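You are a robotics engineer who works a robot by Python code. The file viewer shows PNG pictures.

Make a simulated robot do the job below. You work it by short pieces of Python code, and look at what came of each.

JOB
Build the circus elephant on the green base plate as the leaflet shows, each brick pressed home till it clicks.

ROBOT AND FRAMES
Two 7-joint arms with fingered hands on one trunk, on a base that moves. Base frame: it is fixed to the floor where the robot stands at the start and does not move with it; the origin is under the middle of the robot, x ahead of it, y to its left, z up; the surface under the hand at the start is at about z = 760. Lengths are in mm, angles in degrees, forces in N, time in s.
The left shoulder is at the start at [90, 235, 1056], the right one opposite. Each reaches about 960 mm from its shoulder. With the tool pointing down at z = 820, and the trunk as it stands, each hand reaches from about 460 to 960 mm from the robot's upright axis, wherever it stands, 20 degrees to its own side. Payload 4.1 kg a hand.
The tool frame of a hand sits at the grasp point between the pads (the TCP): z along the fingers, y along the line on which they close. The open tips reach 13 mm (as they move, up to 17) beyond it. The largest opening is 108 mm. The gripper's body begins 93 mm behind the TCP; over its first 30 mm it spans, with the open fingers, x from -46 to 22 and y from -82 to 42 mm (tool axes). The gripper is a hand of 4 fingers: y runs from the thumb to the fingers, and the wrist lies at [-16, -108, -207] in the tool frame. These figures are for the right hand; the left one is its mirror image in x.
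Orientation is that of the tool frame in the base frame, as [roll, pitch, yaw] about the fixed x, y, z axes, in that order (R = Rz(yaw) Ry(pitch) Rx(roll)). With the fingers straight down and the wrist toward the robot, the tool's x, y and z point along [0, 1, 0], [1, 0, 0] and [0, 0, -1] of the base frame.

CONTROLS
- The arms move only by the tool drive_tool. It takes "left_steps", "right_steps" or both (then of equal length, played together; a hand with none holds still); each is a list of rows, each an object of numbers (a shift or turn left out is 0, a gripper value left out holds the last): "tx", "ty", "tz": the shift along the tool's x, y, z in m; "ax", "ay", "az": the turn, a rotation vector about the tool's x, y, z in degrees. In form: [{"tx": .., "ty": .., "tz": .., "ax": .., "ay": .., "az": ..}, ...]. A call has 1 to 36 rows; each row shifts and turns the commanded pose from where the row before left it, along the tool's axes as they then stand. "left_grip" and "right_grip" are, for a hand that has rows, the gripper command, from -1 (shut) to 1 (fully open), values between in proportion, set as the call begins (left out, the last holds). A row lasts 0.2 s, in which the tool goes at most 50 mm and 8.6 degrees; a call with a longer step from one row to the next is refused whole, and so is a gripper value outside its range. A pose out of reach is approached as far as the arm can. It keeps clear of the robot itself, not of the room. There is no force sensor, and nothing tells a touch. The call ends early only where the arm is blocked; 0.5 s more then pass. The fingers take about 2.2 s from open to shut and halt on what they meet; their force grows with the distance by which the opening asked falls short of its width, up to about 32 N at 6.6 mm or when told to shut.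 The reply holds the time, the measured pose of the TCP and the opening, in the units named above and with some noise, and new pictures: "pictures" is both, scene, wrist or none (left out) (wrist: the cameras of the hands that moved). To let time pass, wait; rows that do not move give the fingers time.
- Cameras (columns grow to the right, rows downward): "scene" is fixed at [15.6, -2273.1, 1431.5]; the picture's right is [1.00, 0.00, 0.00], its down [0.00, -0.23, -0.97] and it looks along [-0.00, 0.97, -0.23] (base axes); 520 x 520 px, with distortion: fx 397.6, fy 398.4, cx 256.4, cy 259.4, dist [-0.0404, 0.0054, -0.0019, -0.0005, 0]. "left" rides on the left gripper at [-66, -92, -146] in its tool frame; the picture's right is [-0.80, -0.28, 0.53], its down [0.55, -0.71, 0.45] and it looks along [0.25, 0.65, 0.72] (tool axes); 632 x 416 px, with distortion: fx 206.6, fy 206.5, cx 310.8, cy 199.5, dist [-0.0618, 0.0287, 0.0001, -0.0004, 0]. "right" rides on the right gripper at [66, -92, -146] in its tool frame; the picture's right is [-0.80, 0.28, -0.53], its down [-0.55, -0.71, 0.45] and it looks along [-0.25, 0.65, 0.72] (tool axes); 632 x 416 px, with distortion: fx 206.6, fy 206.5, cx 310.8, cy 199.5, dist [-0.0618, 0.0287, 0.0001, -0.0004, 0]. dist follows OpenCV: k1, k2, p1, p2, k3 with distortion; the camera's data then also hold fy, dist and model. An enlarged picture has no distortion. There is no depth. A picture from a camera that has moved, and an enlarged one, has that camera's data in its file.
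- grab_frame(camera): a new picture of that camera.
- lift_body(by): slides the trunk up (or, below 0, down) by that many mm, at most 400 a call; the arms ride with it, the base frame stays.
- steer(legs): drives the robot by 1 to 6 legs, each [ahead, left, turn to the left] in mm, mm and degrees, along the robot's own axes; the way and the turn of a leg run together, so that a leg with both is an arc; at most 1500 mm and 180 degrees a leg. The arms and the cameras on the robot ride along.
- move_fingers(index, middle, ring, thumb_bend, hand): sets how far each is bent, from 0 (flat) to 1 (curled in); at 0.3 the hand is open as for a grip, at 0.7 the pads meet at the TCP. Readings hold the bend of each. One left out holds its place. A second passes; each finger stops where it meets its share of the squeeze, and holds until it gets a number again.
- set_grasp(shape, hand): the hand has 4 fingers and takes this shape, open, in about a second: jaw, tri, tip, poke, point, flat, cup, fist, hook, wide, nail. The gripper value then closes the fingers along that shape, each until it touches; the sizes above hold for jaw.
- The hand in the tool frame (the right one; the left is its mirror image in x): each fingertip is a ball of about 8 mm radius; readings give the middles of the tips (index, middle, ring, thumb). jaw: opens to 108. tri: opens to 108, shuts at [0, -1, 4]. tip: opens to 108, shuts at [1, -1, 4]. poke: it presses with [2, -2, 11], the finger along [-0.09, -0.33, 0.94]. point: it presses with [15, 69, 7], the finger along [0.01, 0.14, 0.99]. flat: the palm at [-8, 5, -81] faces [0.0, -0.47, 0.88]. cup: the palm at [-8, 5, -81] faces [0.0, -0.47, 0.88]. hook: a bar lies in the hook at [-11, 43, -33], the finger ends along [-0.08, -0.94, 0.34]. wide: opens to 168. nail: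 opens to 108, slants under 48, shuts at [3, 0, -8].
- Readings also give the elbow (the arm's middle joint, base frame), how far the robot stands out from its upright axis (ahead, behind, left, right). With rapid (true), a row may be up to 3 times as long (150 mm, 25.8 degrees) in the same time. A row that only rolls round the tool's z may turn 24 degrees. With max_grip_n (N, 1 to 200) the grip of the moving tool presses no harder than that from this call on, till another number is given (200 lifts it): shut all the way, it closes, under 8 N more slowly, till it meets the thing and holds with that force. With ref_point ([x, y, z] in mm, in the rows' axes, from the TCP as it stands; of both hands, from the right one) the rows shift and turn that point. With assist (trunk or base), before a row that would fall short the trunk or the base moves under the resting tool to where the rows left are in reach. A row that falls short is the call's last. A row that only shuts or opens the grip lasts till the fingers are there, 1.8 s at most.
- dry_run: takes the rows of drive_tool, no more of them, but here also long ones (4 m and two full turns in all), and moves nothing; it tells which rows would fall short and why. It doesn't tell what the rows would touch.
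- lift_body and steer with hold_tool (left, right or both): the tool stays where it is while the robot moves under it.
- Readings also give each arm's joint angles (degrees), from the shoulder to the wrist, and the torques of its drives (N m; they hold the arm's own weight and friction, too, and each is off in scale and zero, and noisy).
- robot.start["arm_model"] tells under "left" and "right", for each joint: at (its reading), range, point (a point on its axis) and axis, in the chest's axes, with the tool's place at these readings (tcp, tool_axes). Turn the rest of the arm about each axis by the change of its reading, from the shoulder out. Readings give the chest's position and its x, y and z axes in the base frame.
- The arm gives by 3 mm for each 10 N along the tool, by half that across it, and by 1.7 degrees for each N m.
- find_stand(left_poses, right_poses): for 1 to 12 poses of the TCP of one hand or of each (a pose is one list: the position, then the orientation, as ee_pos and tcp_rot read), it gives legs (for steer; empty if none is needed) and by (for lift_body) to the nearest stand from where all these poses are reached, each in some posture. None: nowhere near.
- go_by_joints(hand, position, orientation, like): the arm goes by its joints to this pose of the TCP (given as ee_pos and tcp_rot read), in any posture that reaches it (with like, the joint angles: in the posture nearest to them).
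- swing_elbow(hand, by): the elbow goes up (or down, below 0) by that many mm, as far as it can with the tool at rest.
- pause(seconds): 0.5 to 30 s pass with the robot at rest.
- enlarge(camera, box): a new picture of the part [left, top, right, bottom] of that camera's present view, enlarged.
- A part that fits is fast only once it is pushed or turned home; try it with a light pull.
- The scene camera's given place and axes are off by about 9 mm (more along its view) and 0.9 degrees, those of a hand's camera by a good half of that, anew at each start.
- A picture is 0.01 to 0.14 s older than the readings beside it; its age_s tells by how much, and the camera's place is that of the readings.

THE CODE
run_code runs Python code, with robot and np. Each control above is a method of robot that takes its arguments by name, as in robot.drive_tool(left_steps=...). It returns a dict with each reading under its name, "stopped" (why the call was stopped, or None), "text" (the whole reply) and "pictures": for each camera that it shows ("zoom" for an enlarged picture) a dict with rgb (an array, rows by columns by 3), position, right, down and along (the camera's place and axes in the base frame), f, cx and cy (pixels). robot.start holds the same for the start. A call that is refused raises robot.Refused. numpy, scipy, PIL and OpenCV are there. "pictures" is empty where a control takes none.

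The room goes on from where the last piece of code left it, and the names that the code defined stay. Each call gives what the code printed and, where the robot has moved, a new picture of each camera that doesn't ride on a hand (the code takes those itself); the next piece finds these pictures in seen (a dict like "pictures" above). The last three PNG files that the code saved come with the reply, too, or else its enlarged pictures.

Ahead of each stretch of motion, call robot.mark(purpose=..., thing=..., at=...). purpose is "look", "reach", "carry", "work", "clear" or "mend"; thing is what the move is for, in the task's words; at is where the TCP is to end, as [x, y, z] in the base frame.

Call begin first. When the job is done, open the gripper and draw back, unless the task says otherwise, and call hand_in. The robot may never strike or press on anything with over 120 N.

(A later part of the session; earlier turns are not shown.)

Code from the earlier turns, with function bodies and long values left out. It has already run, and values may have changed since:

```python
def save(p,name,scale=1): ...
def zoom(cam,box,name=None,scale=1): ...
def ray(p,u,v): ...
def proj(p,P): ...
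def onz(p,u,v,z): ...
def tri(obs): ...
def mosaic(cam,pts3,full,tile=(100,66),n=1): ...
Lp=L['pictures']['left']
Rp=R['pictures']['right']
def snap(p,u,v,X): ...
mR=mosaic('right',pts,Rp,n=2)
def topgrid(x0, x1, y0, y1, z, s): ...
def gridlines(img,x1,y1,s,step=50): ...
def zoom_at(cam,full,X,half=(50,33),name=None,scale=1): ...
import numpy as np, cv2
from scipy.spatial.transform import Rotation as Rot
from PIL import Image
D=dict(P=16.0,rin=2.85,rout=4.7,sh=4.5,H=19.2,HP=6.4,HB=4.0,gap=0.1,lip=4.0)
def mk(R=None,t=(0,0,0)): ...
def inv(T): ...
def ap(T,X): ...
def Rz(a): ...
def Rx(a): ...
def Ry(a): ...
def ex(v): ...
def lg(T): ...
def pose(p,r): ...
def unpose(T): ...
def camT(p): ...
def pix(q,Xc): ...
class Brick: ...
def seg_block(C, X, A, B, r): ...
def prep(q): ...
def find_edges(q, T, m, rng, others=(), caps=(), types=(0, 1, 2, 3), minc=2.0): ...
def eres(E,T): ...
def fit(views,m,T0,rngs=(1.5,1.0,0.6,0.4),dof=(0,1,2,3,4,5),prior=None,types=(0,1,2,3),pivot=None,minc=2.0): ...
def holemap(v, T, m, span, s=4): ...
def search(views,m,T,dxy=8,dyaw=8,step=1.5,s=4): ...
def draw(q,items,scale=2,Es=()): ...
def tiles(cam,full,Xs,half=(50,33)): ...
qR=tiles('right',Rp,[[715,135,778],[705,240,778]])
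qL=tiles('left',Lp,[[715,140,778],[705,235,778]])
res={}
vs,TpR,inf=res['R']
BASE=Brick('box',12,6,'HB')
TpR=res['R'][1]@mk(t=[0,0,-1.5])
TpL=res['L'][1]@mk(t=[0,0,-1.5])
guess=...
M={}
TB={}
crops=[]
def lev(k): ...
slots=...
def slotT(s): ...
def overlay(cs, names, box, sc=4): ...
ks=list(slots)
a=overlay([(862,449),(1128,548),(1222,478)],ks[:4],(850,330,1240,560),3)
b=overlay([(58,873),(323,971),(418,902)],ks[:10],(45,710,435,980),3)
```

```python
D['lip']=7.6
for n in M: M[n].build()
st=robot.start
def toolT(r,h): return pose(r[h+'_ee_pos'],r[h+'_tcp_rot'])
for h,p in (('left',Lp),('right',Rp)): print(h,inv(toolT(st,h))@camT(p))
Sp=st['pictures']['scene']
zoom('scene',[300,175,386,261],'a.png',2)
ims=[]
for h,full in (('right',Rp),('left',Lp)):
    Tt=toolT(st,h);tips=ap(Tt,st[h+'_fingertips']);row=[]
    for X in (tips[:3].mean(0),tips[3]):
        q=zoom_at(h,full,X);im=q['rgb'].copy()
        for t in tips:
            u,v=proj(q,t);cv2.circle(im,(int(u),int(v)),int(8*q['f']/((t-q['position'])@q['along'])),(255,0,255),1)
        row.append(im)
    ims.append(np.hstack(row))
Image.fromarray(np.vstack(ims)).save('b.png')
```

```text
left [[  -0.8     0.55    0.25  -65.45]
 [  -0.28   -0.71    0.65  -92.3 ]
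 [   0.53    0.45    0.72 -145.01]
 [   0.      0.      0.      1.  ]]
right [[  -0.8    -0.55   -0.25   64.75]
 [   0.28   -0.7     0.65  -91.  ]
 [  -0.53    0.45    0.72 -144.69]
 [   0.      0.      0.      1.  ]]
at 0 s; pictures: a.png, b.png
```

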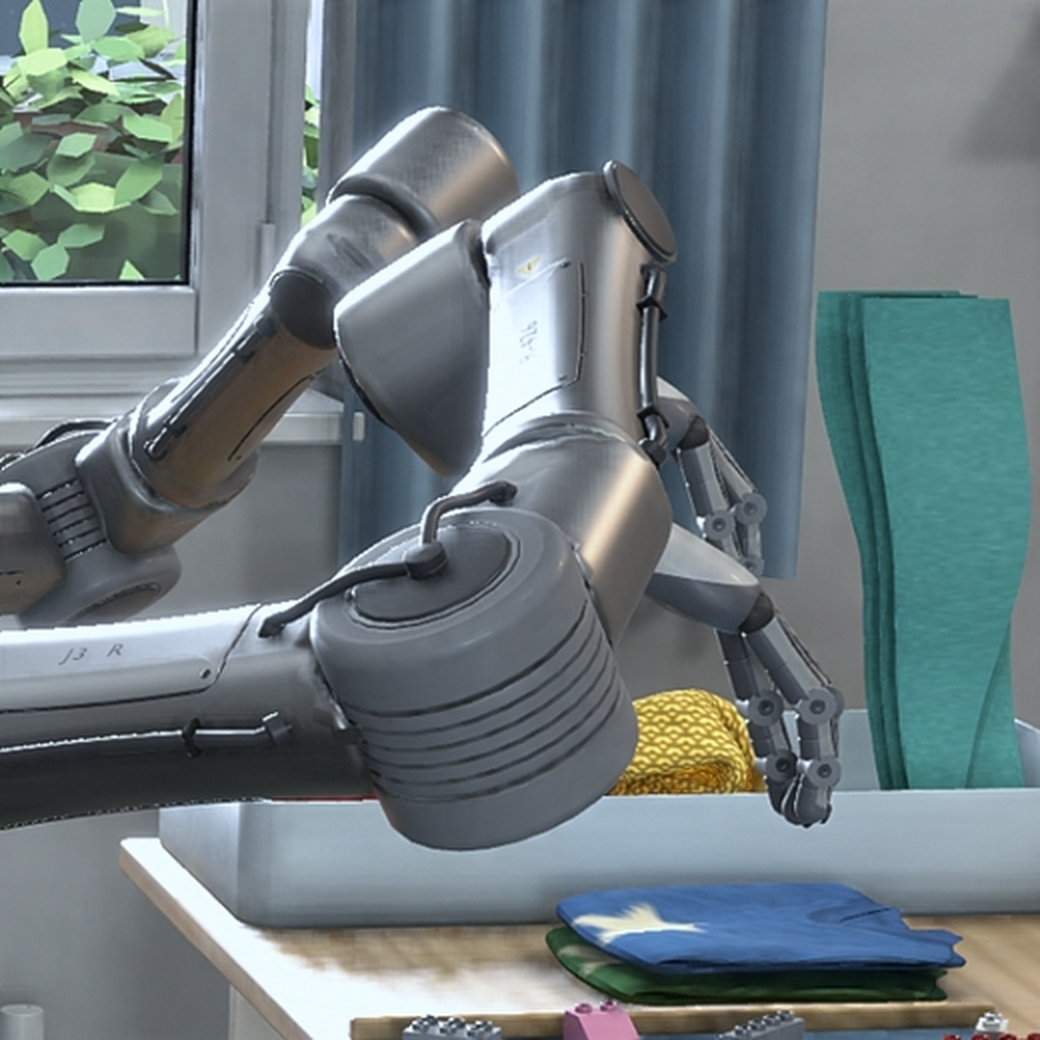

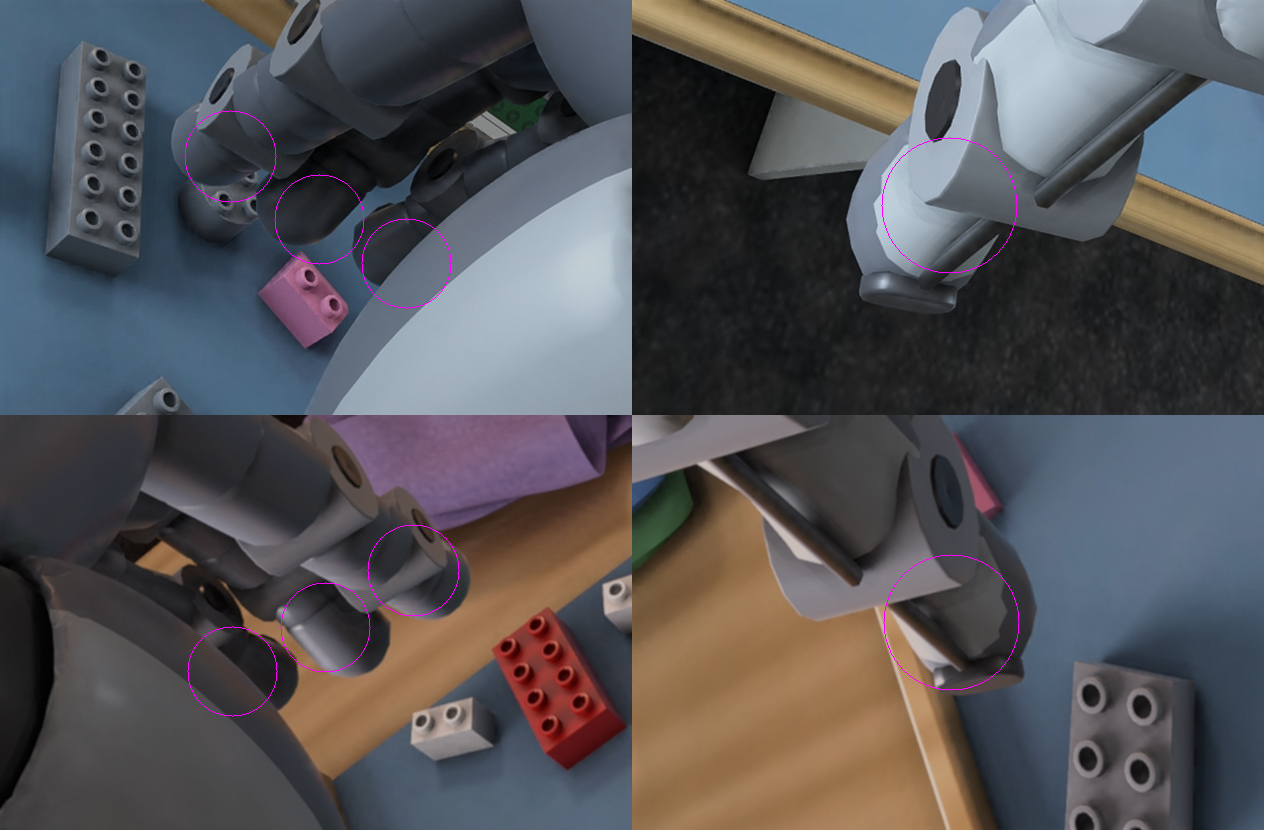

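```python
lib2=r'''
from scipy.interpolate import CubicSpline, PchipInterpolator
from scipy.spatial.transform import Slerp
def down(psi,p): return pose(p,[180,0,90+psi])
def heading(T): return np.degrees(np.arctan2(T[1,1],T[0,1]))
def toolT(r,h): return pose(r[h+'_ee_pos'],r[h+'_tcp_rot'])
def bez(P,u):
    P=[np.array(p,float) for p in P];u=np.asarray(u)[:,None];P=[p[None] for p in P]
    while len(P)>1: P=[a*(1-u)+b*u for a,b in zip(P[:-1],P[1:])]
    return P[0]
def path(T0,T1,via=(),n=None,vmax=42,wmax=7.5,rspan=(0,1),turn=None):
    """Bezier from T0 to T1 with the control points via; eased; returns poses per row"""
    u=np.linspace(0,1,400);X=bez([T0[:3,3],*via,T1[:3,3]],u);s=np.r_[0,np.cumsum(np.linalg.norm(np.diff(X,axis=0),axis=1))];Ls=s[-1]
    s=s/Ls if Ls>1e-6 else u
    rv=Rot.from_matrix(T1[:3,:3]@T0[:3,:3].T).as_rotvec();ang=np.degrees(np.linalg.norm(rv))
    f=np.clip((s-rspan[0])/(rspan[1]-rspan[0]),0,1)
    cost=np.r_[0,np.cumsum(np.maximum(np.diff(s)*Ls/vmax,np.diff(f)*ang/wmax)+1e-9)]
    if n is None: n=int(np.ceil(cost[-1]))+2
    sp=np.minimum(np.minimum(np.arange(1,n+1),np.arange(n,0,-1))/2.5,1);c=np.cumsum(sp)/sp.sum()*cost[-1]
    return [mk(Rot.from_rotvec(rv*np.interp(k,cost,f)).as_matrix()@T0[:3,:3],[np.interp(k,cost,X[:,i]) for i in range(3)]) for k in c]
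def rows(T0,Ts):
    out=[]
    for T in Ts:
        v=lg(inv(T0)@T);T0=T
        out.append(dict(tx=v[0]/1e3,ty=v[1]/1e3,tz=v[2]/1e3,ax=v[3],ay=v[4],az=v[5]))
    return [{k:float(round(x,7)) for k,x in r.items()} for r in out]
def gv(w): return float(np.clip(w/54-1,-1,1))
def run(right=None,left=None,rw=None,lw=None,dry=False,quiet=False,**kw):
    global last
    P={h:p for h,p in (('right',right),('left',left)) if p is not None};n=max(len(p) for p in P.values());a={}
    for h,p in P.items(): a[h+'_steps']=rows(cmd[h],list(p)+[p[-1]]*(n-len(p)))
    if dry: return robot.dry_run(**a)['text']
    if rw is not None: a['right_grip']=gv(rw)
    if lw is not None: a['left_grip']=gv(lw)
    r=last=robot.drive_tool(**a,**kw);LOG.append((dict(cmd),P,r))
    for h,p in P.items(): cmd[h]=p[-1]
    if r['stopped']: print('STOPPED',r['stopped'])
    if not quiet:
        for h in P: rep(h)
    return r
def rep(h):
    r=last;e=toolT(r,h);print(f"t={r['t']} {h} at",np.array(r[h+'_ee_pos']),'psi %.1f'%heading(e),'off(base)',e[:3,3]-cmd[h][:3,3],'rot(tool)',lg(inv(cmd[h])@e)[3:],'w',r[h+'_width'])
def mark(p,thing,T): robot.mark(purpose=p,thing=thing,at=[float(round(x,1)) for x in T[:3,3]])
'''
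open('mot.py','w').write(lib2);exec(lib2)
LOG=[];last=robot.start
cmd={'left':down(0,st['left_ee_pos']),'right':down(0,st['right_ee_pos'])}
Tp=mk(Rz(-84.7),[714,192,765]) # plate in base, first guess
Tr1=Tp@TB['r1'];print(unpose(Tr1))
TR1=down(26,Tr1[:3,3]+[0,0,80]);TL1=down(-15,[650,470,950])
pr_=path(cmd['right'],TR1,[[680,-50,980]]);pl_=path(cmd['left'],TL1,n=len(pr_))
print(len(pr_),run(pr_,pl_,dry=True))
for nm,psi,p in (('legA',5,[724,257,790]),('legB',95,[692,254,790]),('r4',20,[891,-265,780]),('r4',110,[891,-265,780]),('top',5,[717,160,875]),('g12b',5,[557,-11,780]),('g12b',95,[557,-11,780]),('pr',0,[600,-400,780])):
    print(nm,psi,robot.dry_run(right_steps=rows(cmd['right'],[down(psi,p)]))['text'])
```

```text
[718.7  -12.66 765.     0.     0.    26.08]
10 every row is in reach
left fingertips at the last pose, as now bent (base frame): [[705.0, 447.0, 945.0], [711.0, 465.0, 945.0], [715.0, 483.0, 949.0], [591.0, 494.0, 947.0]]
right fingertips at the last pose, as now bent (base frame): [[770.0, 23.0, 841.0], [779.0, 6.0, 841.0], [787.0, -10.0, 845.0], [667.0, -45.0, 843.0]]
legA 5 every row is in reach
right fingertips at the last pose, as now bent (base frame): [[784.0, 272.0, 786.0], [787.0, 253.0, 786.0], [789.0, 235.0, 790.0], [664.0, 245.0, 787.0]]
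legB 95 right hand would fall short: row 1 (row 1: joint 7 at its end (1 is at the shoulder); short by 197.0 mm and 38.0 degrees; no clear posture reaches the last pose from here; it does with the base 100.0 mm ahead and 0.0 to the left; it does with the tool turned by [23.0, -19.0, 0.0] degrees about the base axes; with assist the robot looks for a place from which the rows are in reach)
right fingertips at the last pose, as now bent (base frame): [[678.0, 315.0, 785.0], [697.0, 317.0, 785.0], [715.0, 319.0, 789.0], [705.0, 195.0, 788.0]]
r4 20 right hand would fall short: row 1 (row 1: joint 7 at its end (1 is at the shoulder); short by 96.0 mm and 4.0 degrees; another posture of the arm reaches the last pose; with assist the robot looks for a place from which the rows are in reach)
right fingertips at the last pose, as now bent (base frame): [[946.0, -235.0, 777.0], [953.0, -253.0, 777.0], [959.0, -270.0, 781.0], [836.0, -292.0, 779.0]]
r4 110 right hand would fall short: row 1 (row 1: joint 7 at its end (1 is at the shoulder); short by 298.0 mm and 75.0 degrees; no clear posture reaches the last pose from here; it does with the base 200.0 mm ahead and 0.0 to the left; with assist the robot looks for a place from which the rows are in reach)
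right fingertips at the last pose, as now bent (base frame): [[862.0, -210.0, 776.0], [880.0, -203.0, 776.0], [896.0, -197.0, 780.0], [919.0, -319.0, 779.0]]
top 5 every row is in reach
right fingertips at the last pose, as now bent (base frame): [[777.0, 175.0, 871.0], [780.0, 156.0, 871.0], [781.0, 138.0, 875.0], [657.0, 149.0, 873.0]]
g12b 5 every row is in reach
right fingertips at the last pose, as now bent (base frame): [[617.0, 4.0, 776.0], [620.0, -15.0, 776.0], [622.0, -33.0, 780.0], [497.0, -23.0, 777.0]]
g12b 95 right hand would fall short: row 1 (row 1: joint 7 at its end (1 is at the shoulder); short by 111.0 mm and 38.0 degrees; another posture of the arm reaches the last pose; with assist the robot looks for a place from which the rows are in reach)
right fingertips at the last pose, as now bent (base frame): [[543.0, 50.0, 775.0], [562.0, 52.0, 775.0], [580.0, 54.0, 780.0], [570.0, -70.0, 778.0]]
pr 0 every row is in reach
right fingertips at the last pose, as now bent (base frame): [[661.0, -390.0, 776.0], [662.0, -409.0, 776.0], [662.0, -427.0, 780.0], [539.0, -406.0, 778.0]]
at 0 s; pictures: scene
```

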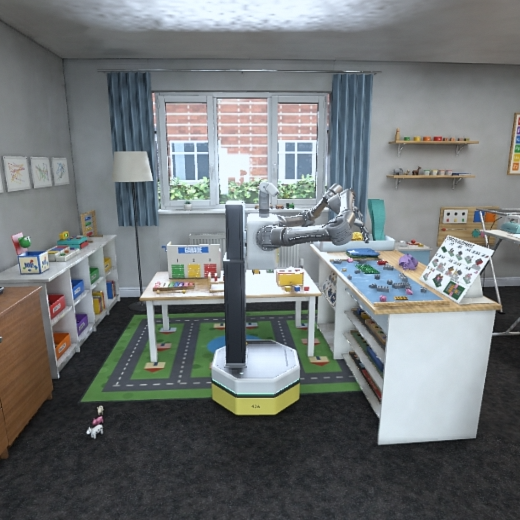

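```python
lib3=r'''
AM=robot.start['arm_model']
def chestT(r):
    A=np.array(r['chest axes']).T;u,s,vt=np.linalg.svd(A);return mk(u@vt,r['chest position'])
class Arm:
    def __init__(s,h):
        a=AM[h];s.h=h;s.at=np.array(a['at']);s.rng=np.array(a['range']);s.pt=np.array(a['point']);s.ax=np.array(a['axis']);s.ax/=np.linalg.norm(s.ax,axis=1)[:,None]
        u,_,vt=np.linalg.svd(np.array(a['tool_axes']).T);s.T0=mk(u@vt,a['tcp'])
        s.K=[np.array([[0,-w[2],w[1]],[w[2],0,-w[0]],[-w[1],w[0],0]]) for w in s.ax];s.K2=[k@k for k in s.K]
    def fk(s,q,C):
        R=C[:3,:3].copy();t=C[:3,3].copy();P=np.zeros((7,3));A=np.zeros((7,3));d=np.radians(q-s.at);I=np.eye(3)
        for k in range(7):
            P[k]=R@s.pt[k]+t;A[k]=R@s.ax[k];Rk=I+np.sin(d[k])*s.K[k]+(1-np.cos(d[k]))*s.K2[k]
            R=R@Rk;t=P[k]-R@s.pt[k]
        return mk(R,t)@s.T0,P,A
    def jac(s,q,C):
        T,P,A=s.fk(q,C);return T,np.r_[np.cross(A,T[:3,3]-P).T,A.T*200],P
    def ik(s,Tg,C,q,it=60,center=0.0):
        q=np.array(q,float);mid=s.rng.mean(1);hw=(s.rng[:,1]-s.rng[:,0])/2
        for k in range(it):
            T,J,P=s.jac(q,C);e=np.r_[Tg[:3,3]-T[:3,3],200*cv2.Rodrigues(Tg[:3,:3]@T[:3,:3].T)[0].ravel()];en=np.linalg.norm(e)
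            if en<0.05 and (not center or k>it-12): break
            e*=min(1,80/(en+1e-9));x=(q-mid)/hw;W=np.diag(np.clip((1.0-np.abs(x))*8,0.03,1))
            Ji=W@J.T@np.linalg.inv(J@W@J.T+np.eye(6)*30);dq=np.degrees(Ji@e)
            if center and k<it-12:
                nv=np.linalg.svd(J)[2][-1];g=-(np.sign(x)*np.abs(x)**7/hw)@nv*600*center;dq+=nv*np.clip(g,-3,3)
            q=np.clip(q+dq,s.rng[:,0],s.rng[:,1])
        return q,en,np.minimum(q-s.rng[:,0],s.rng[:,1]-q).min(),P
ARM={h:Arm(h) for h in ('left','right')}
'''
open('arm.py','w').write(lib3);exec(lib3)
C0=chestT(st)
for h in ARM: print(h,unpose(ARM[h].fk(ARM[h].at,C0)[0]))
qR0=ARM['right'].at.copy();qL0=ARM['left'].at.copy()
def flip(q): q=q.copy();q[4]+=180*-np.sign(q[4]);q[5]*=-1;q[6]+=180*-np.sign(q[6]);return q
def scan(h,q0,C,p,psis):
    out={}
    for sgn in (1,-1):
        q=ARM[h].ik(down(0,p),C,q0,center=1)[0]
        for psi in [x for x in sorted(psis,key=abs) if x*sgn>=0]:
            q,e,mg,P=ARM[h].ik(down(psi,p),C,q,it=40,center=1);out[psi]=(mg if e<1 else -1)
    return ' '.join('%3d'%out[k] if out[k]>=0 else '  .' for k in psis)
psis=list(range(-120,136,15));print(' '*28+' '.join('%3d'%k for k in psis))
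for dx,dy,dz in ((0,0,0),(100,0,0),(100,100,0),(100,100,150),(100,100,-100)):
    C=mk(t=[dx,dy,dz])@C0;print(dx,dy,dz)
    for h,q0,nm in (('right',qR0,'R'),('right',flip(qR0),'Rf'),('left',qL0,'L')):
        for p in ([710,230,790],[720,170,880],[890,-265,780] if h=='right' else [870,370,780]):
            print('%-3s%-24s'%(nm,p),scan(h,q0,C,p,psis))
```

```text
left [ 614.91  275.86 1049.05  179.81    0.45   90.05]
right [ 537.02 -142.31 1023.67  179.74    0.56   89.99]
                            -120 -105 -90 -75 -60 -45 -30 -15   0  15  30  45  60  75  90 105 120 135
0 0 0
R  [710, 230, 790]            .   .   .   .   .   .   .  13  20  25  24   .   .   .   .   .   .   .
R  [720, 170, 880]            .   .   .   .   .   6  22  29  34  37  22   .   .   .   .   .   .   .
R  [890, -265, 780]           .   .   .   .   .   2  20  22   .   .   .   .   .   .   .   .   .   .
Rf [710, 230, 790]            .   .   .   .   .   .   6  16  22  26  29  31  30  27   .   .   .   .
Rf [720, 170, 880]            .   .   .   .   .  17  25  30  34  38  41  42  41  38  33   .   .   .
Rf [890, -265, 780]           .   .   .   .   .  34  45  50  50  46  31   .   .   .   .   .   .   .
L  [710, 230, 790]           19  28  38  48  51  44  40  38  37  29  21  17  16  17  19  12   7   2
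L  [720, 170, 880]           17  26  36  45  51  44  40  38  32  26  22  20  20  20  20  17  12   5
L  [870, 370, 780]            .   .   .   .   .   .  27  45  51  50  44  38  29   .   .   .   .   .
100 0 0
R  [710, 230, 790]            .   .   .   .   0  10  16  22  27  31  34  29   1   .   .   .   .   .
R  [720, 170, 880]            .   .   .   9  17  23  28  32  37  43  45  24   .   .   .   .   .   .
R  [890, -265, 780]           .   .  22  28  35  41  46  48  26   1   .   .   .   .   .   .   .   .
Rf [710, 230, 790]            .   .   .   .   6  13  19  24  28  32  35  38  39  39  36  32  25  11
Rf [720, 170, 880]            .   .   5  15  21  24  26  28  32  42  43  44  47  50  47  43  37  25
Rf [890, -265, 780]           .  13  15  17  20  26  33  42  51  58  62  61  53  40   .   .   .   .
L  [710, 230, 790]           29  38  41  34  28  23  20  17  17  17  17  14  15  13   3   0   0   0
L  [720, 170, 880]           27  36  41  34  27  22  19  17  16  16  18  20  21  15   8   3   0   0
L  [870, 370, 780]            .   .   .  31  42  50  54  52  47  40  32  24  17  13  11  11  10   .
100 100 0
R  [710, 230, 790]            .   2  10  17  22  26  30  34  40  45  48  31   1   .   .   .   .   .
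R  [720, 170, 880]            0   7  13  18  22  26  29  32  37  47  43  21   .   .   .   .   .   .
R  [890, -265, 780]           .   2  26  32  39  47  48  35  11   .   .   .   .   .   .   .   .   .
Rf [710, 230, 790]            .   3   9  14  19  23  23  25  30  39  38  39  41  45  51  47  42  33
Rf [720, 170, 880]            0   6  12  17  22  25  26  27  31  31  31  32  36  41  48  49  38  27
Rf [890, -265, 780]           .  14  16  18  24  31  39  48  56  62  62  56  44   .   .   .   .   .
L  [710, 230, 790]           37  46  38  31  26  22  20  18  18  19  17  17  17   7   0   0   0   0
L  [720, 170, 880]           33  44  41  33  28  24  21  20  20  21  22  23  20  13   8   4   0   0
L  [870, 370, 780]            .   .  29  40  49  55  55  50  43  35  27  20  15  13  13  14  10   .
100 100 150
R  [710, 230, 790]            .   .   .   9  15  20  25  29  33  34  38  41   0   .   .   .   .   .
R  [720, 170, 880]            5  11  16  21  25  28  32  37  36  38  44  31   .   .   .   .   .   .
R  [890, -265, 780]           .   .   2  27  39  45  45  38   7   .   .   .   .   .   .   .   .   .
Rf [710, 230, 790]            .   .   6  14  14  15  18  25  34  39  42  45  46  45  43  40  34  27
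Rf [720, 170, 880]            0   0   4   9  16  19  20  23  31  37  37  38  41  44  51  51  47  35
Rf [890, -265, 780]           .   .  26  28  33  41  51  61  69  66  59  46   .   .   .   .   .   .
L  [710, 230, 790]           46  52  47  40  36  33  31  31  31  24  14   6   6   9   0   .   .   .
L  [720, 170, 880]           43  51  44  37  32  29  27  26  27  20  15  15  16   5   0   0   0   .
L  [870, 370, 780]            .   .   .  38  56  67  67  64  56  47  38  30  22  17  15   .   .   .
100 100 -100
R  [710, 230, 790]            .   0   7  14  20  24  28  32  36  47  46  25   0   .   .   .   .   .
R  [720, 170, 880]            .   0   7  14  19  23  27  30  34  43  36  15   .   .   .   .   .   .
R  [890, -265, 780]           .  10  21  27  33  39  47  31   9   .   .   .   .   .   .   .   .   .
Rf [710, 230, 790]            .   6  14  20  24  26  26  28  31  36  36  37  40  44  52  49  38  27
Rf [720, 170, 880]            0   7  14  20  24  26  27  29  32  33  33  35  38  44  51  40  29  20
Rf [890, -265, 780]           .  14  16  18  22  27  34  42  48  53  53  47  37  22   .   .   .   .
L  [710, 230, 790]           30  40  38  31  25  20  17  15  15  16  18  21  22  13   7   3   0   0
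L  [720, 170, 880]           25  35  44  37  31  26  23  21  22  23  25  25  24  22  16  10   3   0
L  [870, 370, 780]            .   .  23  34  42  48  48  44  37  31  24  20  18  17  17  14   7   .
at 0 s; pictures: none, as the robot has not moved
```

```python
qs=zoom('scene',[325,245,412,332]);qs2=zoom('scene',[355,250,441,336])
def fit_rigid(qs,items,T0,rngs,types=(0,1,2,3),prior=None,caps=(),occl=()):
    """items: [(Brick, T in plate frame)], T0: plate in camera. Returns refined T, info"""
    x=np.zeros(6);TT=lambda x:T0@ex(x)
    for rng in rngs:
        Es=[];T=TT(x)
        for q in qs:
            for k,(m,Tb) in enumerate(items):
                uv=pix(q,ap(T@Tb,[0,0,m.h]));rad=np.hypot(m.a,m.b)*1.5*q['f']/max(1,np.linalg.norm((T@Tb)[:3,3]));h,w=q['rgb'].shape[:2]
                if (T@Tb)[2,3]<20 or uv[0]<-rad or uv[0]>w+rad or uv[1]<-rad or uv[1]>h+rad: continue
                oth=[(m2,T@T2) for j,(m2,T2) in enumerate(items) if j!=k and m2 is not BASE and np.linalg.norm(T2[:2,3]-Tb[:2,3])<160]+list(occl)
                E=find_edges(q,T@Tb,m,rng,oth,caps,types)
                if E is not None and len(E['pts']): E['pts']=ap(Tb,E['pts']);E['k']=k;Es.append(E)
        if not Es: return T0,dict(n=0,rms=9,frac=0,cov=np.eye(6)*1e4,sd=np.full(6,99.),Es=[])
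        r0=lambda x:np.concatenate([eres(E,TT(x)) for E in Es]);scs=np.concatenate([np.full(len(E['pts']),E['sc']) for E in Es])
        for it in range(5):
            r=r0(x);w=1/(1+(r/np.maximum(0.6,0.35*rng*scs))**2);J=np.stack([(r0(x+1e-3*np.eye(6)[k])-r)/1e-3 for k in range(6)],1)
            A=(J*w[:,None]**2).T@J*.15;b=(J*w[:,None]**2).T@r*.15
            if prior is not None: pw=1/np.array(prior,float)**2;A=A+np.diag(pw);b=b+pw*x
            x=x-np.linalg.solve(A+1e-9*np.eye(6),b)
    r=r0(x);inl=np.abs(r)<np.maximum(1,.2*scs);cov=np.linalg.inv(A+1e-9*np.eye(6))
    return TT(x),dict(n=int(inl.sum()),rms=float(np.sqrt((r[inl]**2).mean())),frac=inl.sum()/sum(E['nall'] for E in Es),cov=cov,sd=np.sqrt(np.diag(cov)),Es=Es)
Ts0=inv(camT(qs))@Tp
items=[(BASE,np.eye(4))]+[(M[n],TB[n]) for n in TB]
Image.fromarray(draw(qs,[(m,Ts0@T,(255,0,255)) for m,T in items],3)).save('a.png')
```

```text
at 0 s; pictures: a.png
```

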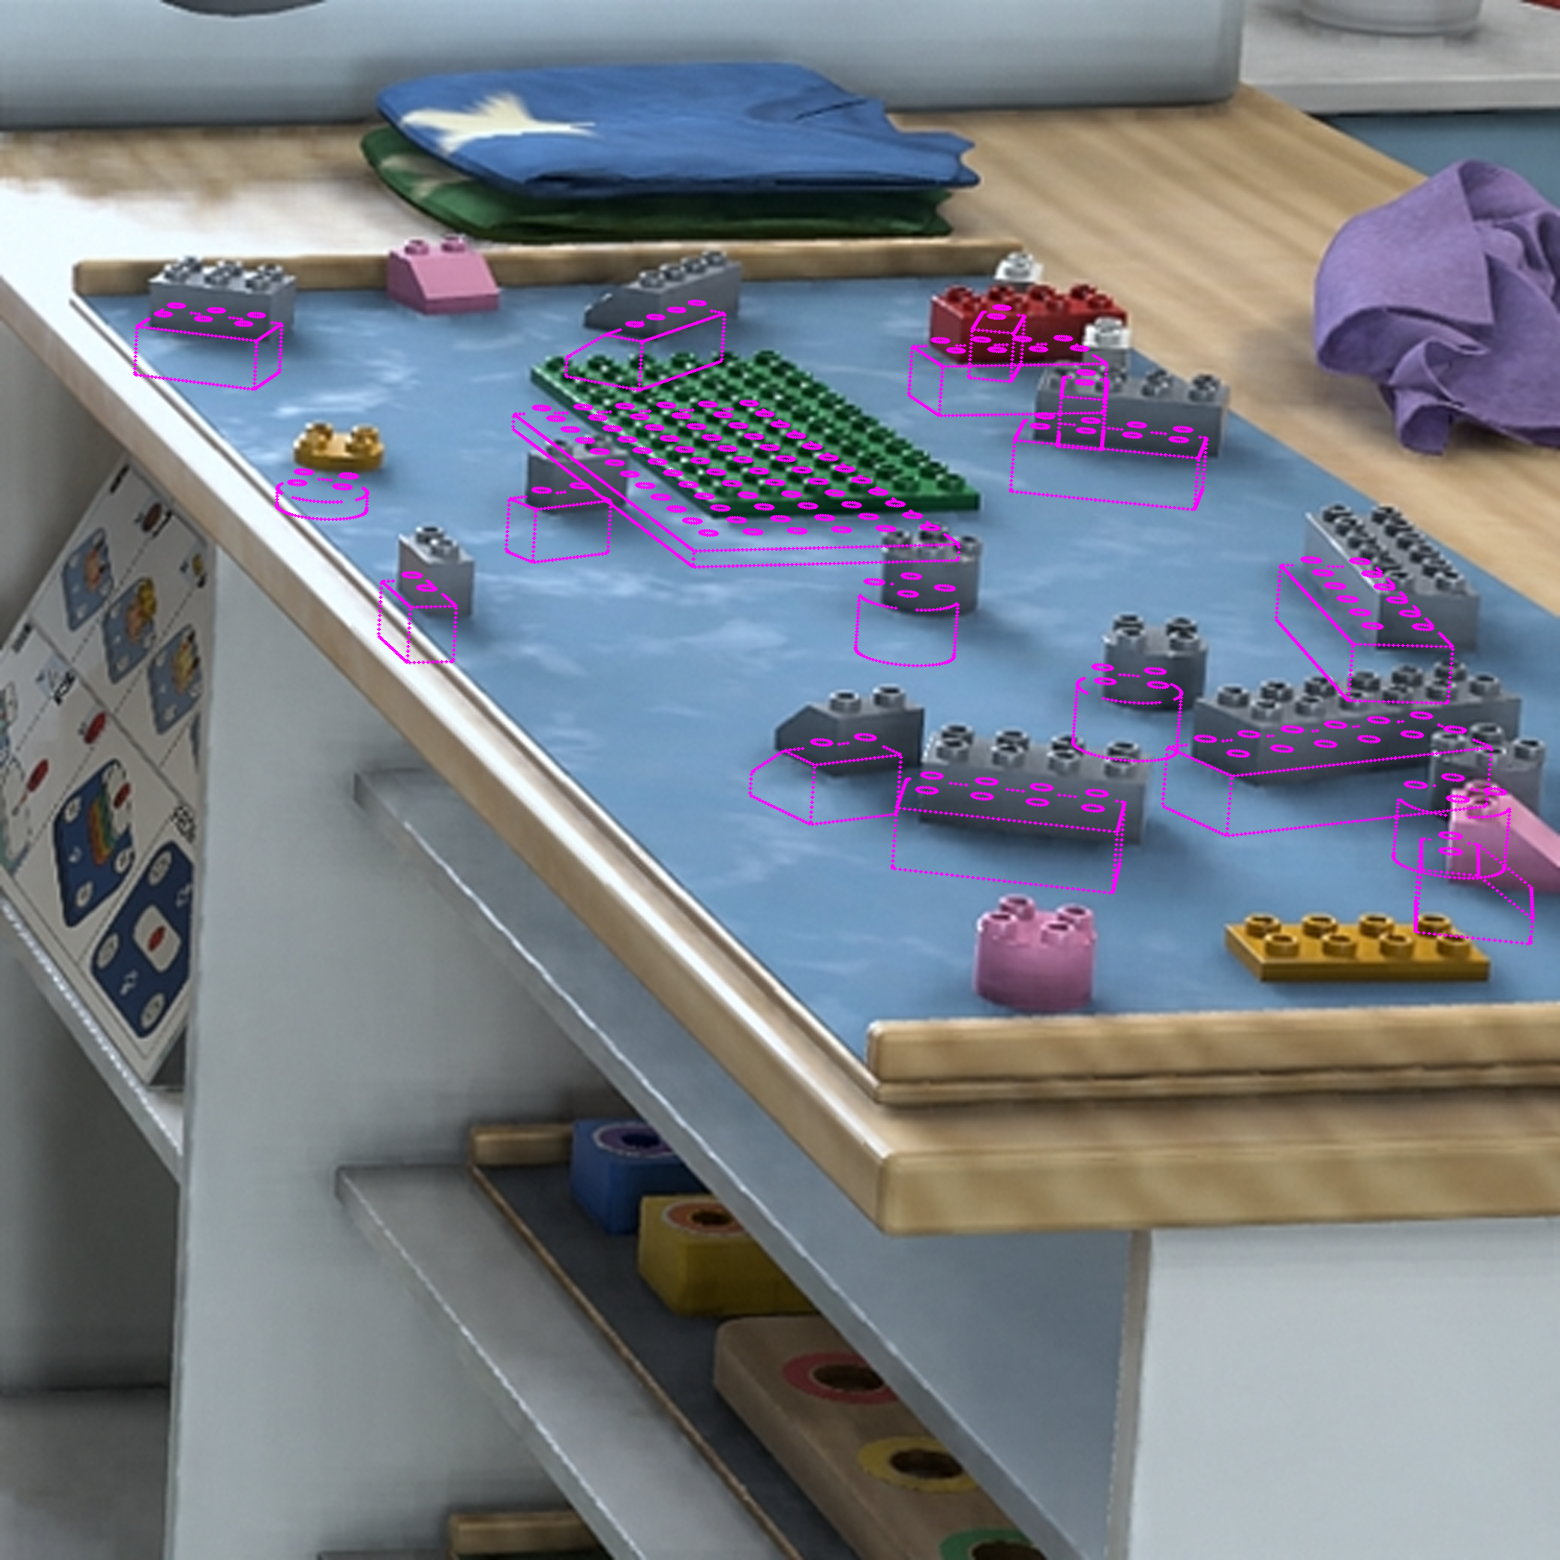

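```python
Ts1=mk(Rx(np.degrees(17/qs['f']))@Ry(np.degrees(7/qs['f'])))@Ts0
Ts,inf=fit_rigid([qs],items,Ts1,(4,3,2,1.5,1.2),types=(1,2,3),prior=[15,15,15,1,1,1]);print(inf['n'],inf['rms'],inf['frac'],lg(inv(Ts0)@Ts))
def sp(u,v,z):
    Ti=inv(Ts);d=Ti[:3,:3]@np.array([((u+.5)/3-.5-qs['cx'])/qs['f'],((v+.5)/3-.5-qs['cy'])/qs['f'],1]);return Ti[:3,3]+d*(z-Ti[2,3])/d[2]
def from_studs(m,uvs):
    P=np.array([sp(u,v,m.h+D['sh']) for u,v in uvs]);return P
P=from_studs(M['ps2'],[(416,245),(453,240)]);d=P[1]-P[0];a=np.degrees(np.arctan2(d[1],d[0]));TB['ps2']=mk(Rz(a),P.mean(0)-Rz(a)@M['ps2'].studs.mean(0))
P=from_studs(M['pr'],[(1016,902),(1076,911),(1057,927),(996,918)]);d=P[1]-P[0]+P[2]-P[3];a=np.degrees(np.arctan2(d[1],d[0]));TB['pr']=mk(Rz(a),P.mean(0)-[0,0,P[0,2]])
P=from_studs(M['yp'],[(1262,920),(1433,918),(1452,938),(1281,940)]);d=P[1]-P[0]+P[2]-P[3];a=np.degrees(np.arctan2(d[1],d[0]));TB['yp']=mk(Rz(a),P.mean(0)-[0,0,P[0,2]])
for n in ('ps2','pr','yp'):
    TB[n],inf=fit([dict(q=qs,Tc=Ts)],M[n],TB[n],(2,1.5,1),dof=(0,1,5),types=(1,2,3),prior=[3,3,3,3,3,4]);print(n,unpose(Tp@TB[n]),inf['frac'])
items=[(BASE,np.eye(4))]+[(M[n],TB[n]) for n in TB]
Image.fromarray(draw(qs,[(m,Ts@T,(255,0,255)) for m,T in items],3)[200:1100]).save('a.png')
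```

```text
2321 0.4431650700296921 0.8295210864903503 [14.25  0.6  21.65  0.38  0.27  0.04]
ps2 [652.66 401.99 765.     0.     0.    25.64] 0.6624203821656051
pr [ 634.53 -397.3   765.      0.      0.    -28.93] 0.631578947368421
yp [ 732.67 -373.35  765.      0.      0.      0.64] 0.874251497005988
at 0 s; pictures: a.png
```

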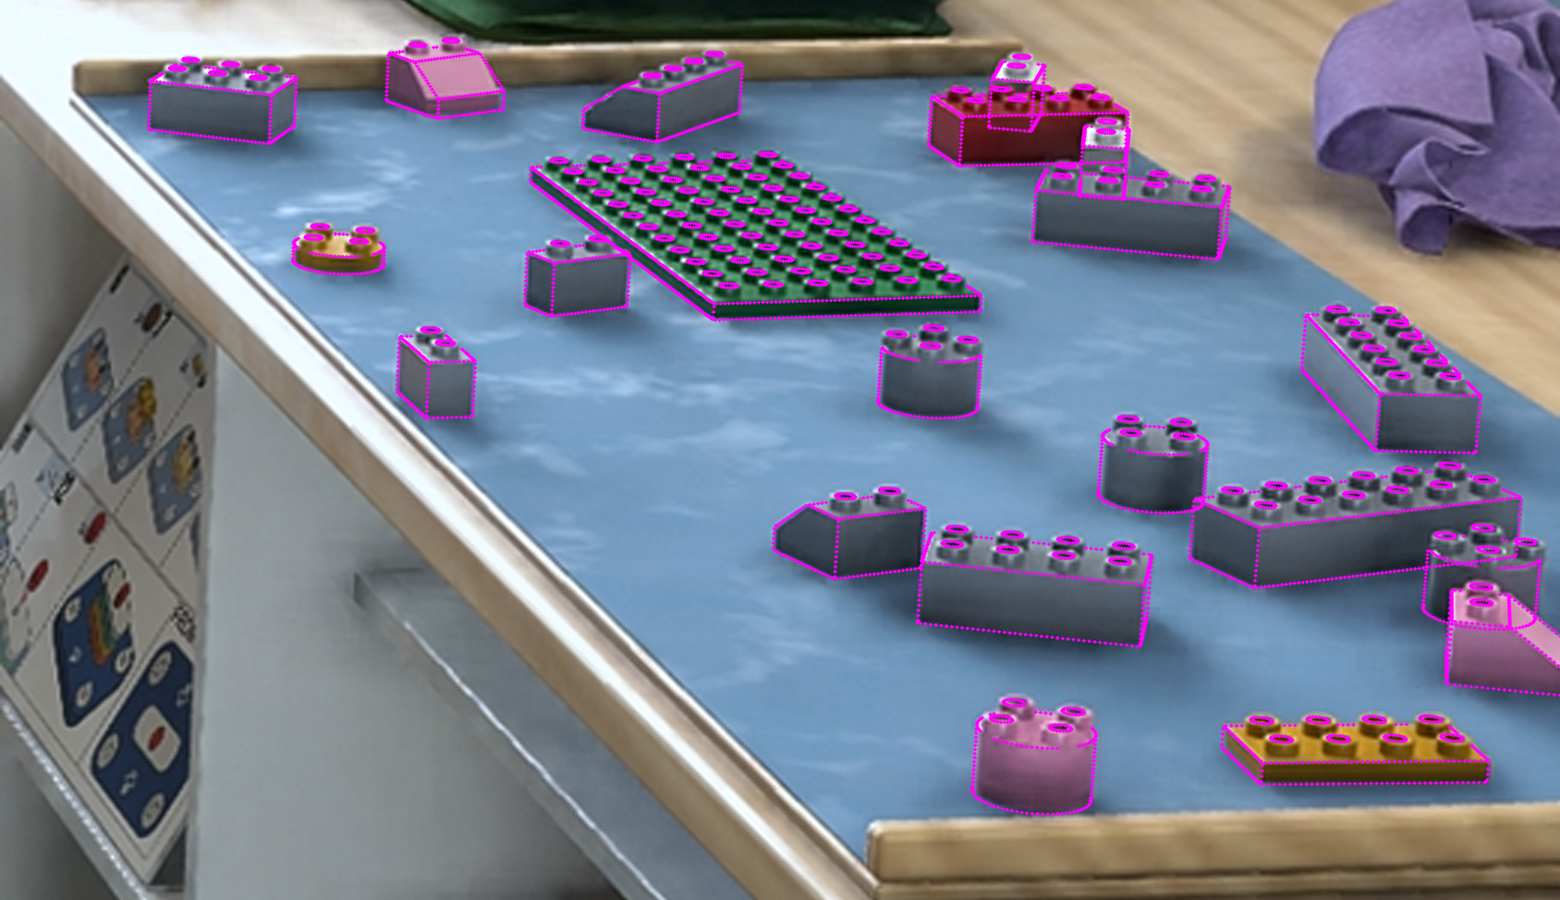

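```python
def bw(n): return (Tp@TB[n])[:3,3]+[0,0,17]
def sw(s): return (Tp@slotT(s))[:3,3]+[0,0,17]
tasks=[('right','r1',26,'legA',5),('right','r2',75,'legB',95),('right','r3',28,'legC',5),('right','r4',20,'legD',95),('right','b26a',-6,'bodyA',5),('right','b26b',18,'bodyB',95),
('left','s22',-160,'tr0',5),('left','g12a',-68,'tr1',-85),('left','g24b',-24,'back',5),('left','red',4,'red',5),('right','g12b',5,'tr2',95),('left','g23',61,'neck',5),('left','w1',-19,'wA',5),('left','w2',-24,'wB',5),
('left','s24',46,'rump',5),('right','yp',0,'yp',5),('right','g24a',68,'head',5),('right','ps1',70,'earA',95),('left','ps2',22,'earB',-85),('right','pr',-20,'hat',5),('left','yr',-20,'top',5)]
def reach(h,C,p,psi,q0):
    q=ARM[h].ik(down(0,[700,0,850]),C,q0,center=1,it=30)[0]
    for f in (0.33,.66,1): q,e,mg,P=ARM[h].ik(down(psi*f,np.array([700,0,850])*(1-f)+f*p),C,q,it=30,center=1)
    return (mg if e<1 else -1),q,P
for dx,dy,dz in ((60,0,0),(100,0,0),(130,0,0),(100,50,0),(130,50,0),(130,50,100),(100,50,100),(160,30,100)):
    C=mk(t=[dx,dy,dz])@C0;o=[]
    for h,n,a,s,b in tasks:
        q0=flip(qR0) if h=='right' else qL0
        o.append('%s %d/%d'%(n,reach(h,C,bw(n),a,q0)[0],reach(h,C,sw(s),b,q0)[0]))
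    print((dx,dy,dz),', '.join(o))
```

```text
(60, 0, 0) r1 34/22, r2 53/28, r3 51/32, r4 68/38, b26a 46/28, b26b 44/34, s22 16/28, g12a 21/48, g24b 59/22, red 55/22, g12b 6/45, g23 2/23, w1 63/28, w2 65/18, s24 27/21, yp 33/30, g24a 35/34, ps1 48/32, ps2 18/39, pr 15/34, yr 0/23
(100, 0, 0) r1 26/24, r2 43/33, r3 41/34, r4 58/42, b26a 42/30, b26b 35/38, s22 23/20, g12a 14/38, g24b 48/14, red 47/14, g12b 1/49, g23 -1/15, w1 52/20, w2 59/11, s24 25/13, yp 25/32, g24a 26/32, ps1 46/38, ps2 11/30, pr 8/32, yr -1/15
(130, 0, 0) r1 21/25, r2 36/35, r3 35/34, r4 50/44, b26a 40/31, b26b 29/40, s22 28/14, g12a 8/31, g24b 41/8, red 40/9, g12b -1/50, g23 -1/10, w1 44/14, w2 51/5, s24 19/8, yp 20/32, g24a 20/31, ps1 44/42, ps2 6/24, pr 4/31, yr -1/10
(100, 50, 0) r1 23/32, r2 44/40, r3 43/34, r4 60/49, b26a 43/33, b26b 35/45, s22 15/22, g12a 15/38, g24b 49/14, red 46/15, g12b -1/52, g23 -1/17, w1 51/21, w2 55/12, s24 23/13, yp 29/31, g24a 30/31, ps1 45/46, ps2 8/29, pr 12/31, yr -1/17
(130, 50, 0) r1 18/33, r2 36/42, r3 36/32, r4 52/46, b26a 41/32, b26b 29/47, s22 20/17, g12a 10/31, g24b 41/8, red 39/9, g12b -1/44, g23 -1/11, w1 43/15, w2 48/7, s24 17/8, yp 23/30, g24a 23/30, ps1 43/49, ps2 3/23, pr 8/30, yr -1/12
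(130, 50, 100) r1 26/28, r2 42/38, r3 43/33, r4 58/46, b26a 45/32, b26b 36/43, s22 14/25, g12a 17/35, g24b 48/14, red 46/15, g12b 2/48, g23 -1/17, w1 50/21, w2 54/13, s24 24/13, yp 31/29, g24a 29/29, ps1 37/46, ps2 12/25, pr 16/28, yr 0/15
(100, 50, 100) r1 31/27, r2 46/36, r3 49/36, r4 65/45, b26a 48/32, b26b 42/42, s22 -1/30, g12a 22/42, g24b 55/20, red 53/21, g12b 6/52, g23 3/23, w1 57/27, w2 61/18, s24 25/18, yp 36/31, g24a 35/31, ps1 41/43, ps2 16/31, pr 20/30, yr 4/20
(160, 30, 100) r1 22/25, r2 35/36, r3 36/31, r4 50/44, b26a 42/31, b26b 31/42, s22 22/18, g12a 12/28, g24b 41/9, red 40/10, g12b 0/43, g23 -1/11, w1 44/15, w2 48/7, s24 20/8, yp 25/28, g24a 22/27, ps1 19/45, ps2 9/19, pr 11/27, yr -1/9
at 0 s; pictures: none, as the robot has not moved
```

```python
STN={'left':[],'right':[]}
STN['right'].append(dict(Tt=toolT(st,'right'),Tc=camT(Rp),Tcp=inv(camT(qR[0]))@TpR,cov=res['R'][2]['cov'],base=0))
STN['left'].append(dict(Tt=toolT(st,'left'),Tc=camT(Lp),Tcp=inv(camT(qL[0]))@TpL,cov=res['L'][2]['cov'],base=0))
robot.mark(purpose='reach',thing='grey round brick (leg)',at=[610,-153,1021])
last=robot.steer(legs=[[70,0,0]]);print(last['text'])
for h in cmd: cmd[h]=toolT(last,h)
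TL1=down(-25,[660,480,950]);pl_=path(cmd['left'],TL1)
print(run(left=pl_,dry=True))
```

```text
t: 1.7
left_ee_pos: [689.6, 264.5, 1050.6]
left_tcp_rot: [-180.0, -0.2, 90.1]
left_width: 107.5
left_shape: jaw
left_bend: [0.3, 0.3, 0.3, 0.3]
left_fingertips: [[-9.1, 60.8, 3.6], [10.3, 62.4, 4.0], [28.0, 62.3, -0.7], [7.4, -61.1, 1.8]]
left_joint angles: [64.4, 62.6, -25.4, 121.0, 68.3, -105.4, 58.3]
left_joint torques: [20.41, 5.92, 5.74, -2.8, -1.33, 0.59, 0.14]
left_elbow: [424.9, 514.0, 1041.0]
right_ee_pos: [610.7, -153.3, 1021.0]
right_tcp_rot: [180.0, -0.1, 90.0]
right_width: 107.6
right_shape: jaw
right_bend: [0.3, 0.3, 0.3, 0.3]
right_fingertips: [[9.1, 61.7, 3.8], [-10.7, 61.9, 4.1], [-27.6, 61.8, 0.2], [-7.2, -60.4, 2.2]]
right_joint angles: [85.4, 61.2, -45.7, 115.2, -105.8, 100.4, -112.8]
right_joint torques: [22.83, 5.51, 10.53, -0.5, -0.2, -0.57, 0.05]
right_elbow: [455.7, -472.3, 1132.4]
trunk travel left (down, up): [-550.0, 390.0]
robot x, y, heading: [71.5, -2.8, -0.0]
stands out: [700.0, 289.0, 586.0, 560.0]
chest position: [73.4, -10.3, 1044.7]
chest axes: [[1.0, 0.0, -0.0037], [0.0, 1.0, 0.0096], [0.0037, -0.0096, 0.9999]]
every row is in reach
left fingertips at the last pose, as now bent (base frame): [[710.0, 448.0, 945.0], [719.0, 465.0, 945.0], [727.0, 481.0, 949.0], [606.0, 514.0, 947.0]]
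at 2 s; pictures: scene
```

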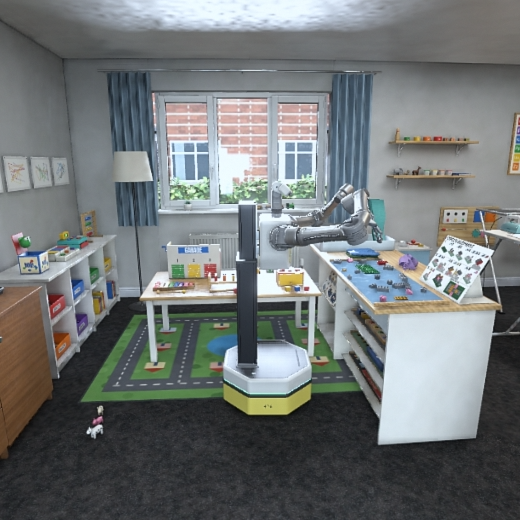

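```python
lib4=r'''
def grab(h):
    p=robot.grab_frame(camera=h)['pictures'][h];FULL[h]=p;return p
def zc(h,Xc,half=(50,33)):
    # enlarged picture about the camera-frame point Xc
    full=FULL[h];return zoom_at(h,full,ap(camT(full),Xc),half)
def inview(h,Xc,mg=15):
    if Xc[2]<20 or np.hypot(Xc[0],Xc[1])/Xc[2]>1.7: return False
    u,v=proj(FULL[h],ap(camT(FULL[h]),Xc));return mg<u<632-mg and mg<v<416-mg
def handmask(h,q):
    # the hand's own bulk, as a polygon in the full picture
    poly=np.array(HANDPOLY[h],float);full=FULL[h];K=np.array([[full['f'],0,full['cx']],[0,full['fy'],full['cy']],[0,0,1]])
    dense=np.concatenate([np.linspace(a,b,8,endpoint=False) for a,b in zip(poly,np.roll(poly,-1,0))])
    n=cv2.undistortPoints(dense[:,None],K,np.array(full['dist']))[:,0];uv=n*q['f']+[q['cx'],q['cy']]
    m=np.zeros(q['rgb'].shape[:2],np.uint8);cv2.fillPoly(m,[uv.astype(np.int32)],1);q['mask']=m>0;return q
def fcaps(h,r=None):
    r=r or last;tips=np.array(r[h+'_fingertips']);sx=1 if h=='right' else -1;Xi=inv(XC[h]);out=[]
    roots=np.array([[9*sx,38,-85],[-12*sx,38,-88],[-33*sx,36,-88],[0,-48,-70]],float)
    for k,(t,b) in enumerate(zip(tips,roots)):
        mid=t+np.array([0,(0.35*(b[1]-t[1])+(4 if k<3 else -4)),-26]) if t[2]>-25 else t
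        out+=[(ap(Xi,t),ap(Xi,mid),11.5),(ap(Xi,mid),ap(Xi,b),14)]
    return out
def static_items(skip=()):
    return [(BASE,np.eye(4))]+[(M[n],TB[n]) for n in TB if n not in skip]
def coarse(qs,items,T0,dxy=8):
    # shift the scene in its plane so the stud holes match
    best=None;acc=0;s=3;n=int(dxy*s)
    for m,Tb in items:
        for q in qs:
            Tc=T0@Tb;u,v=pix(q,ap(Tc,[0,0,m.h]));hh,ww=q['rgb'].shape[:2]
            if Tc[2,3]<20 or not(-200<u<ww+200 and -200<v<hh+200): continue
            span=np.ceil(np.hypot(m.a,m.b)+dxy+4);Mp=np.clip(holemap(dict(q=q,Tc=T0),mk(t=Tb[:3,3]),m,span,s),0,None);c=int(span*s)
            for p in m.studs@Tb[:3,:3].T:
                u=c+int(round(p[0]*s));w=c+int(round(p[1]*s));acc=acc+Mp[w-n:w+n+1,u-n:u+n+1]
    k=np.unravel_index(np.argmax(acc),acc.shape);return T0@mk(t=[(k[1]-n)/s,(k[0]-n)/s,0])
def see_plate(h,spots=None,skip=(),rough=False,store=True,half=(50,33),occl=(),only=None):
    full=grab(h);T0=inv(camT(full)@dX[h])@Tp
    if spots is None: spots=[[-60,0,10],[0,0,10],[60,0,10]]
    qs=[handmask(h,zc(h,ap(T0,s),half)) for s in spots if inview(h,ap(T0,s))]
    items=static_items(skip) if only is None else [(BASE,np.eye(4))]+[(M[n],TB[n]) for n in only]
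    T1=coarse(qs,items,T0,7.5) if rough else T0
    caps=fcaps(h)
    T,inf=fit_rigid(qs,items,T1,(2.5,1.8,1.2,0.7,0.4) if rough else (1.6,1.0,0.6,0.4),types=(0,),prior=[8,8,8,1,1,1],caps=caps,occl=occl)
    print(h,'plate: n',inf['n'],'rms %.2f frac %.2f'%(inf['rms'],inf['frac']),'vs predicted',lg(inv(T0)@T),'sd',inf['sd'])
    if store: STN[h].append(dict(Tt=toolT(last,h),Tc=camT(full),Tcp=T,cov=inf['cov'],base=1,t=last['t'],cmd=cmd[h].copy()))
    return T,qs,inf
'''
open('see.py','w').write(lib4);exec(lib4)
FULL={}
HANDPOLY={'right':[(640,165),(582,188),(400,128),(375,131),(358,150),(362,182),(335,212),(318,255),(335,300),(365,305),(385,275),(420,250),(490,345),(545,385),(575,425),(640,425)],
 'left':[(-8,158),(100,185),(232,137),(255,141),(270,160),(268,190),(292,220),(308,268),(290,298),(255,295),(218,255),(145,335),(95,395),(70,425),(-8,425)]}
dX={h:np.eye(4) for h in cmd};XC={}
for h in cmd:
    p=grab(h);XC[h]=inv(toolT(last,h))@camT(p);print(h,XC[h][:3,3],lg(inv(XC[h])@inv(STN[h][0]['Tt'])@STN[h][0]['Tc']))
Tp0=Tp.copy()
for h,T_ in (('right',TpR),('left',TpL)):
    Tp=T_;T,qs_,inf=see_plate(h,rough=True)
Tp=Tp0
mark('clear','left hand, to make room over the green base plate',TL1)
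run(left=pl_)
Tp=TpL;T,qs_,inf=see_plate('left',rough=True);Tp=Tp0
save(FULL['left'],'a.png',2);print(inv(toolT(last,'left'))@camT(FULL['left']))
```

```text
left [ -65.33  -92.52 -146.13] [ 0.63  0.28  0.91  0.01 -0.12 -0.03]
right [  65.86  -91.9  -146.19] [ 0.34  0.64  1.94  0.08  0.11 -0.06]
right plate: n 2379 rms 0.26 frac 1.00 vs predicted [-0.46 -0.52  1.18 -0.09  0.09 -0.06] sd [0.17 0.14 0.24 0.07 0.06 0.03]
left plate: n 3042 rms 0.34 frac 1.00 vs predicted [ 0.6  -0.46  0.92 -0.11  0.03  0.08] sd [0.03 0.07 0.19 0.17 0.14 0.04]
t=3.8 left at [658.6 481.5 950.8] psi -24.8 off(base) [-1.4  1.5  0.8] rot(tool) [-0.2  0.1 -0.2] w 107.5
left plate: n 2840 rms 0.35 frac 1.00 vs predicted [ 1.01  0.54 -1.28 -0.01  0.36  0.11] sd [0.23 0.11 0.26 0.07 0.06 0.03]
[[  -0.8     0.55    0.25  -65.58]
 [  -0.28   -0.7     0.65  -90.24]
 [   0.53    0.45    0.72 -145.83]
 [   0.      0.      0.      1.  ]]
at 4 s; pictures: scene, a.png
```

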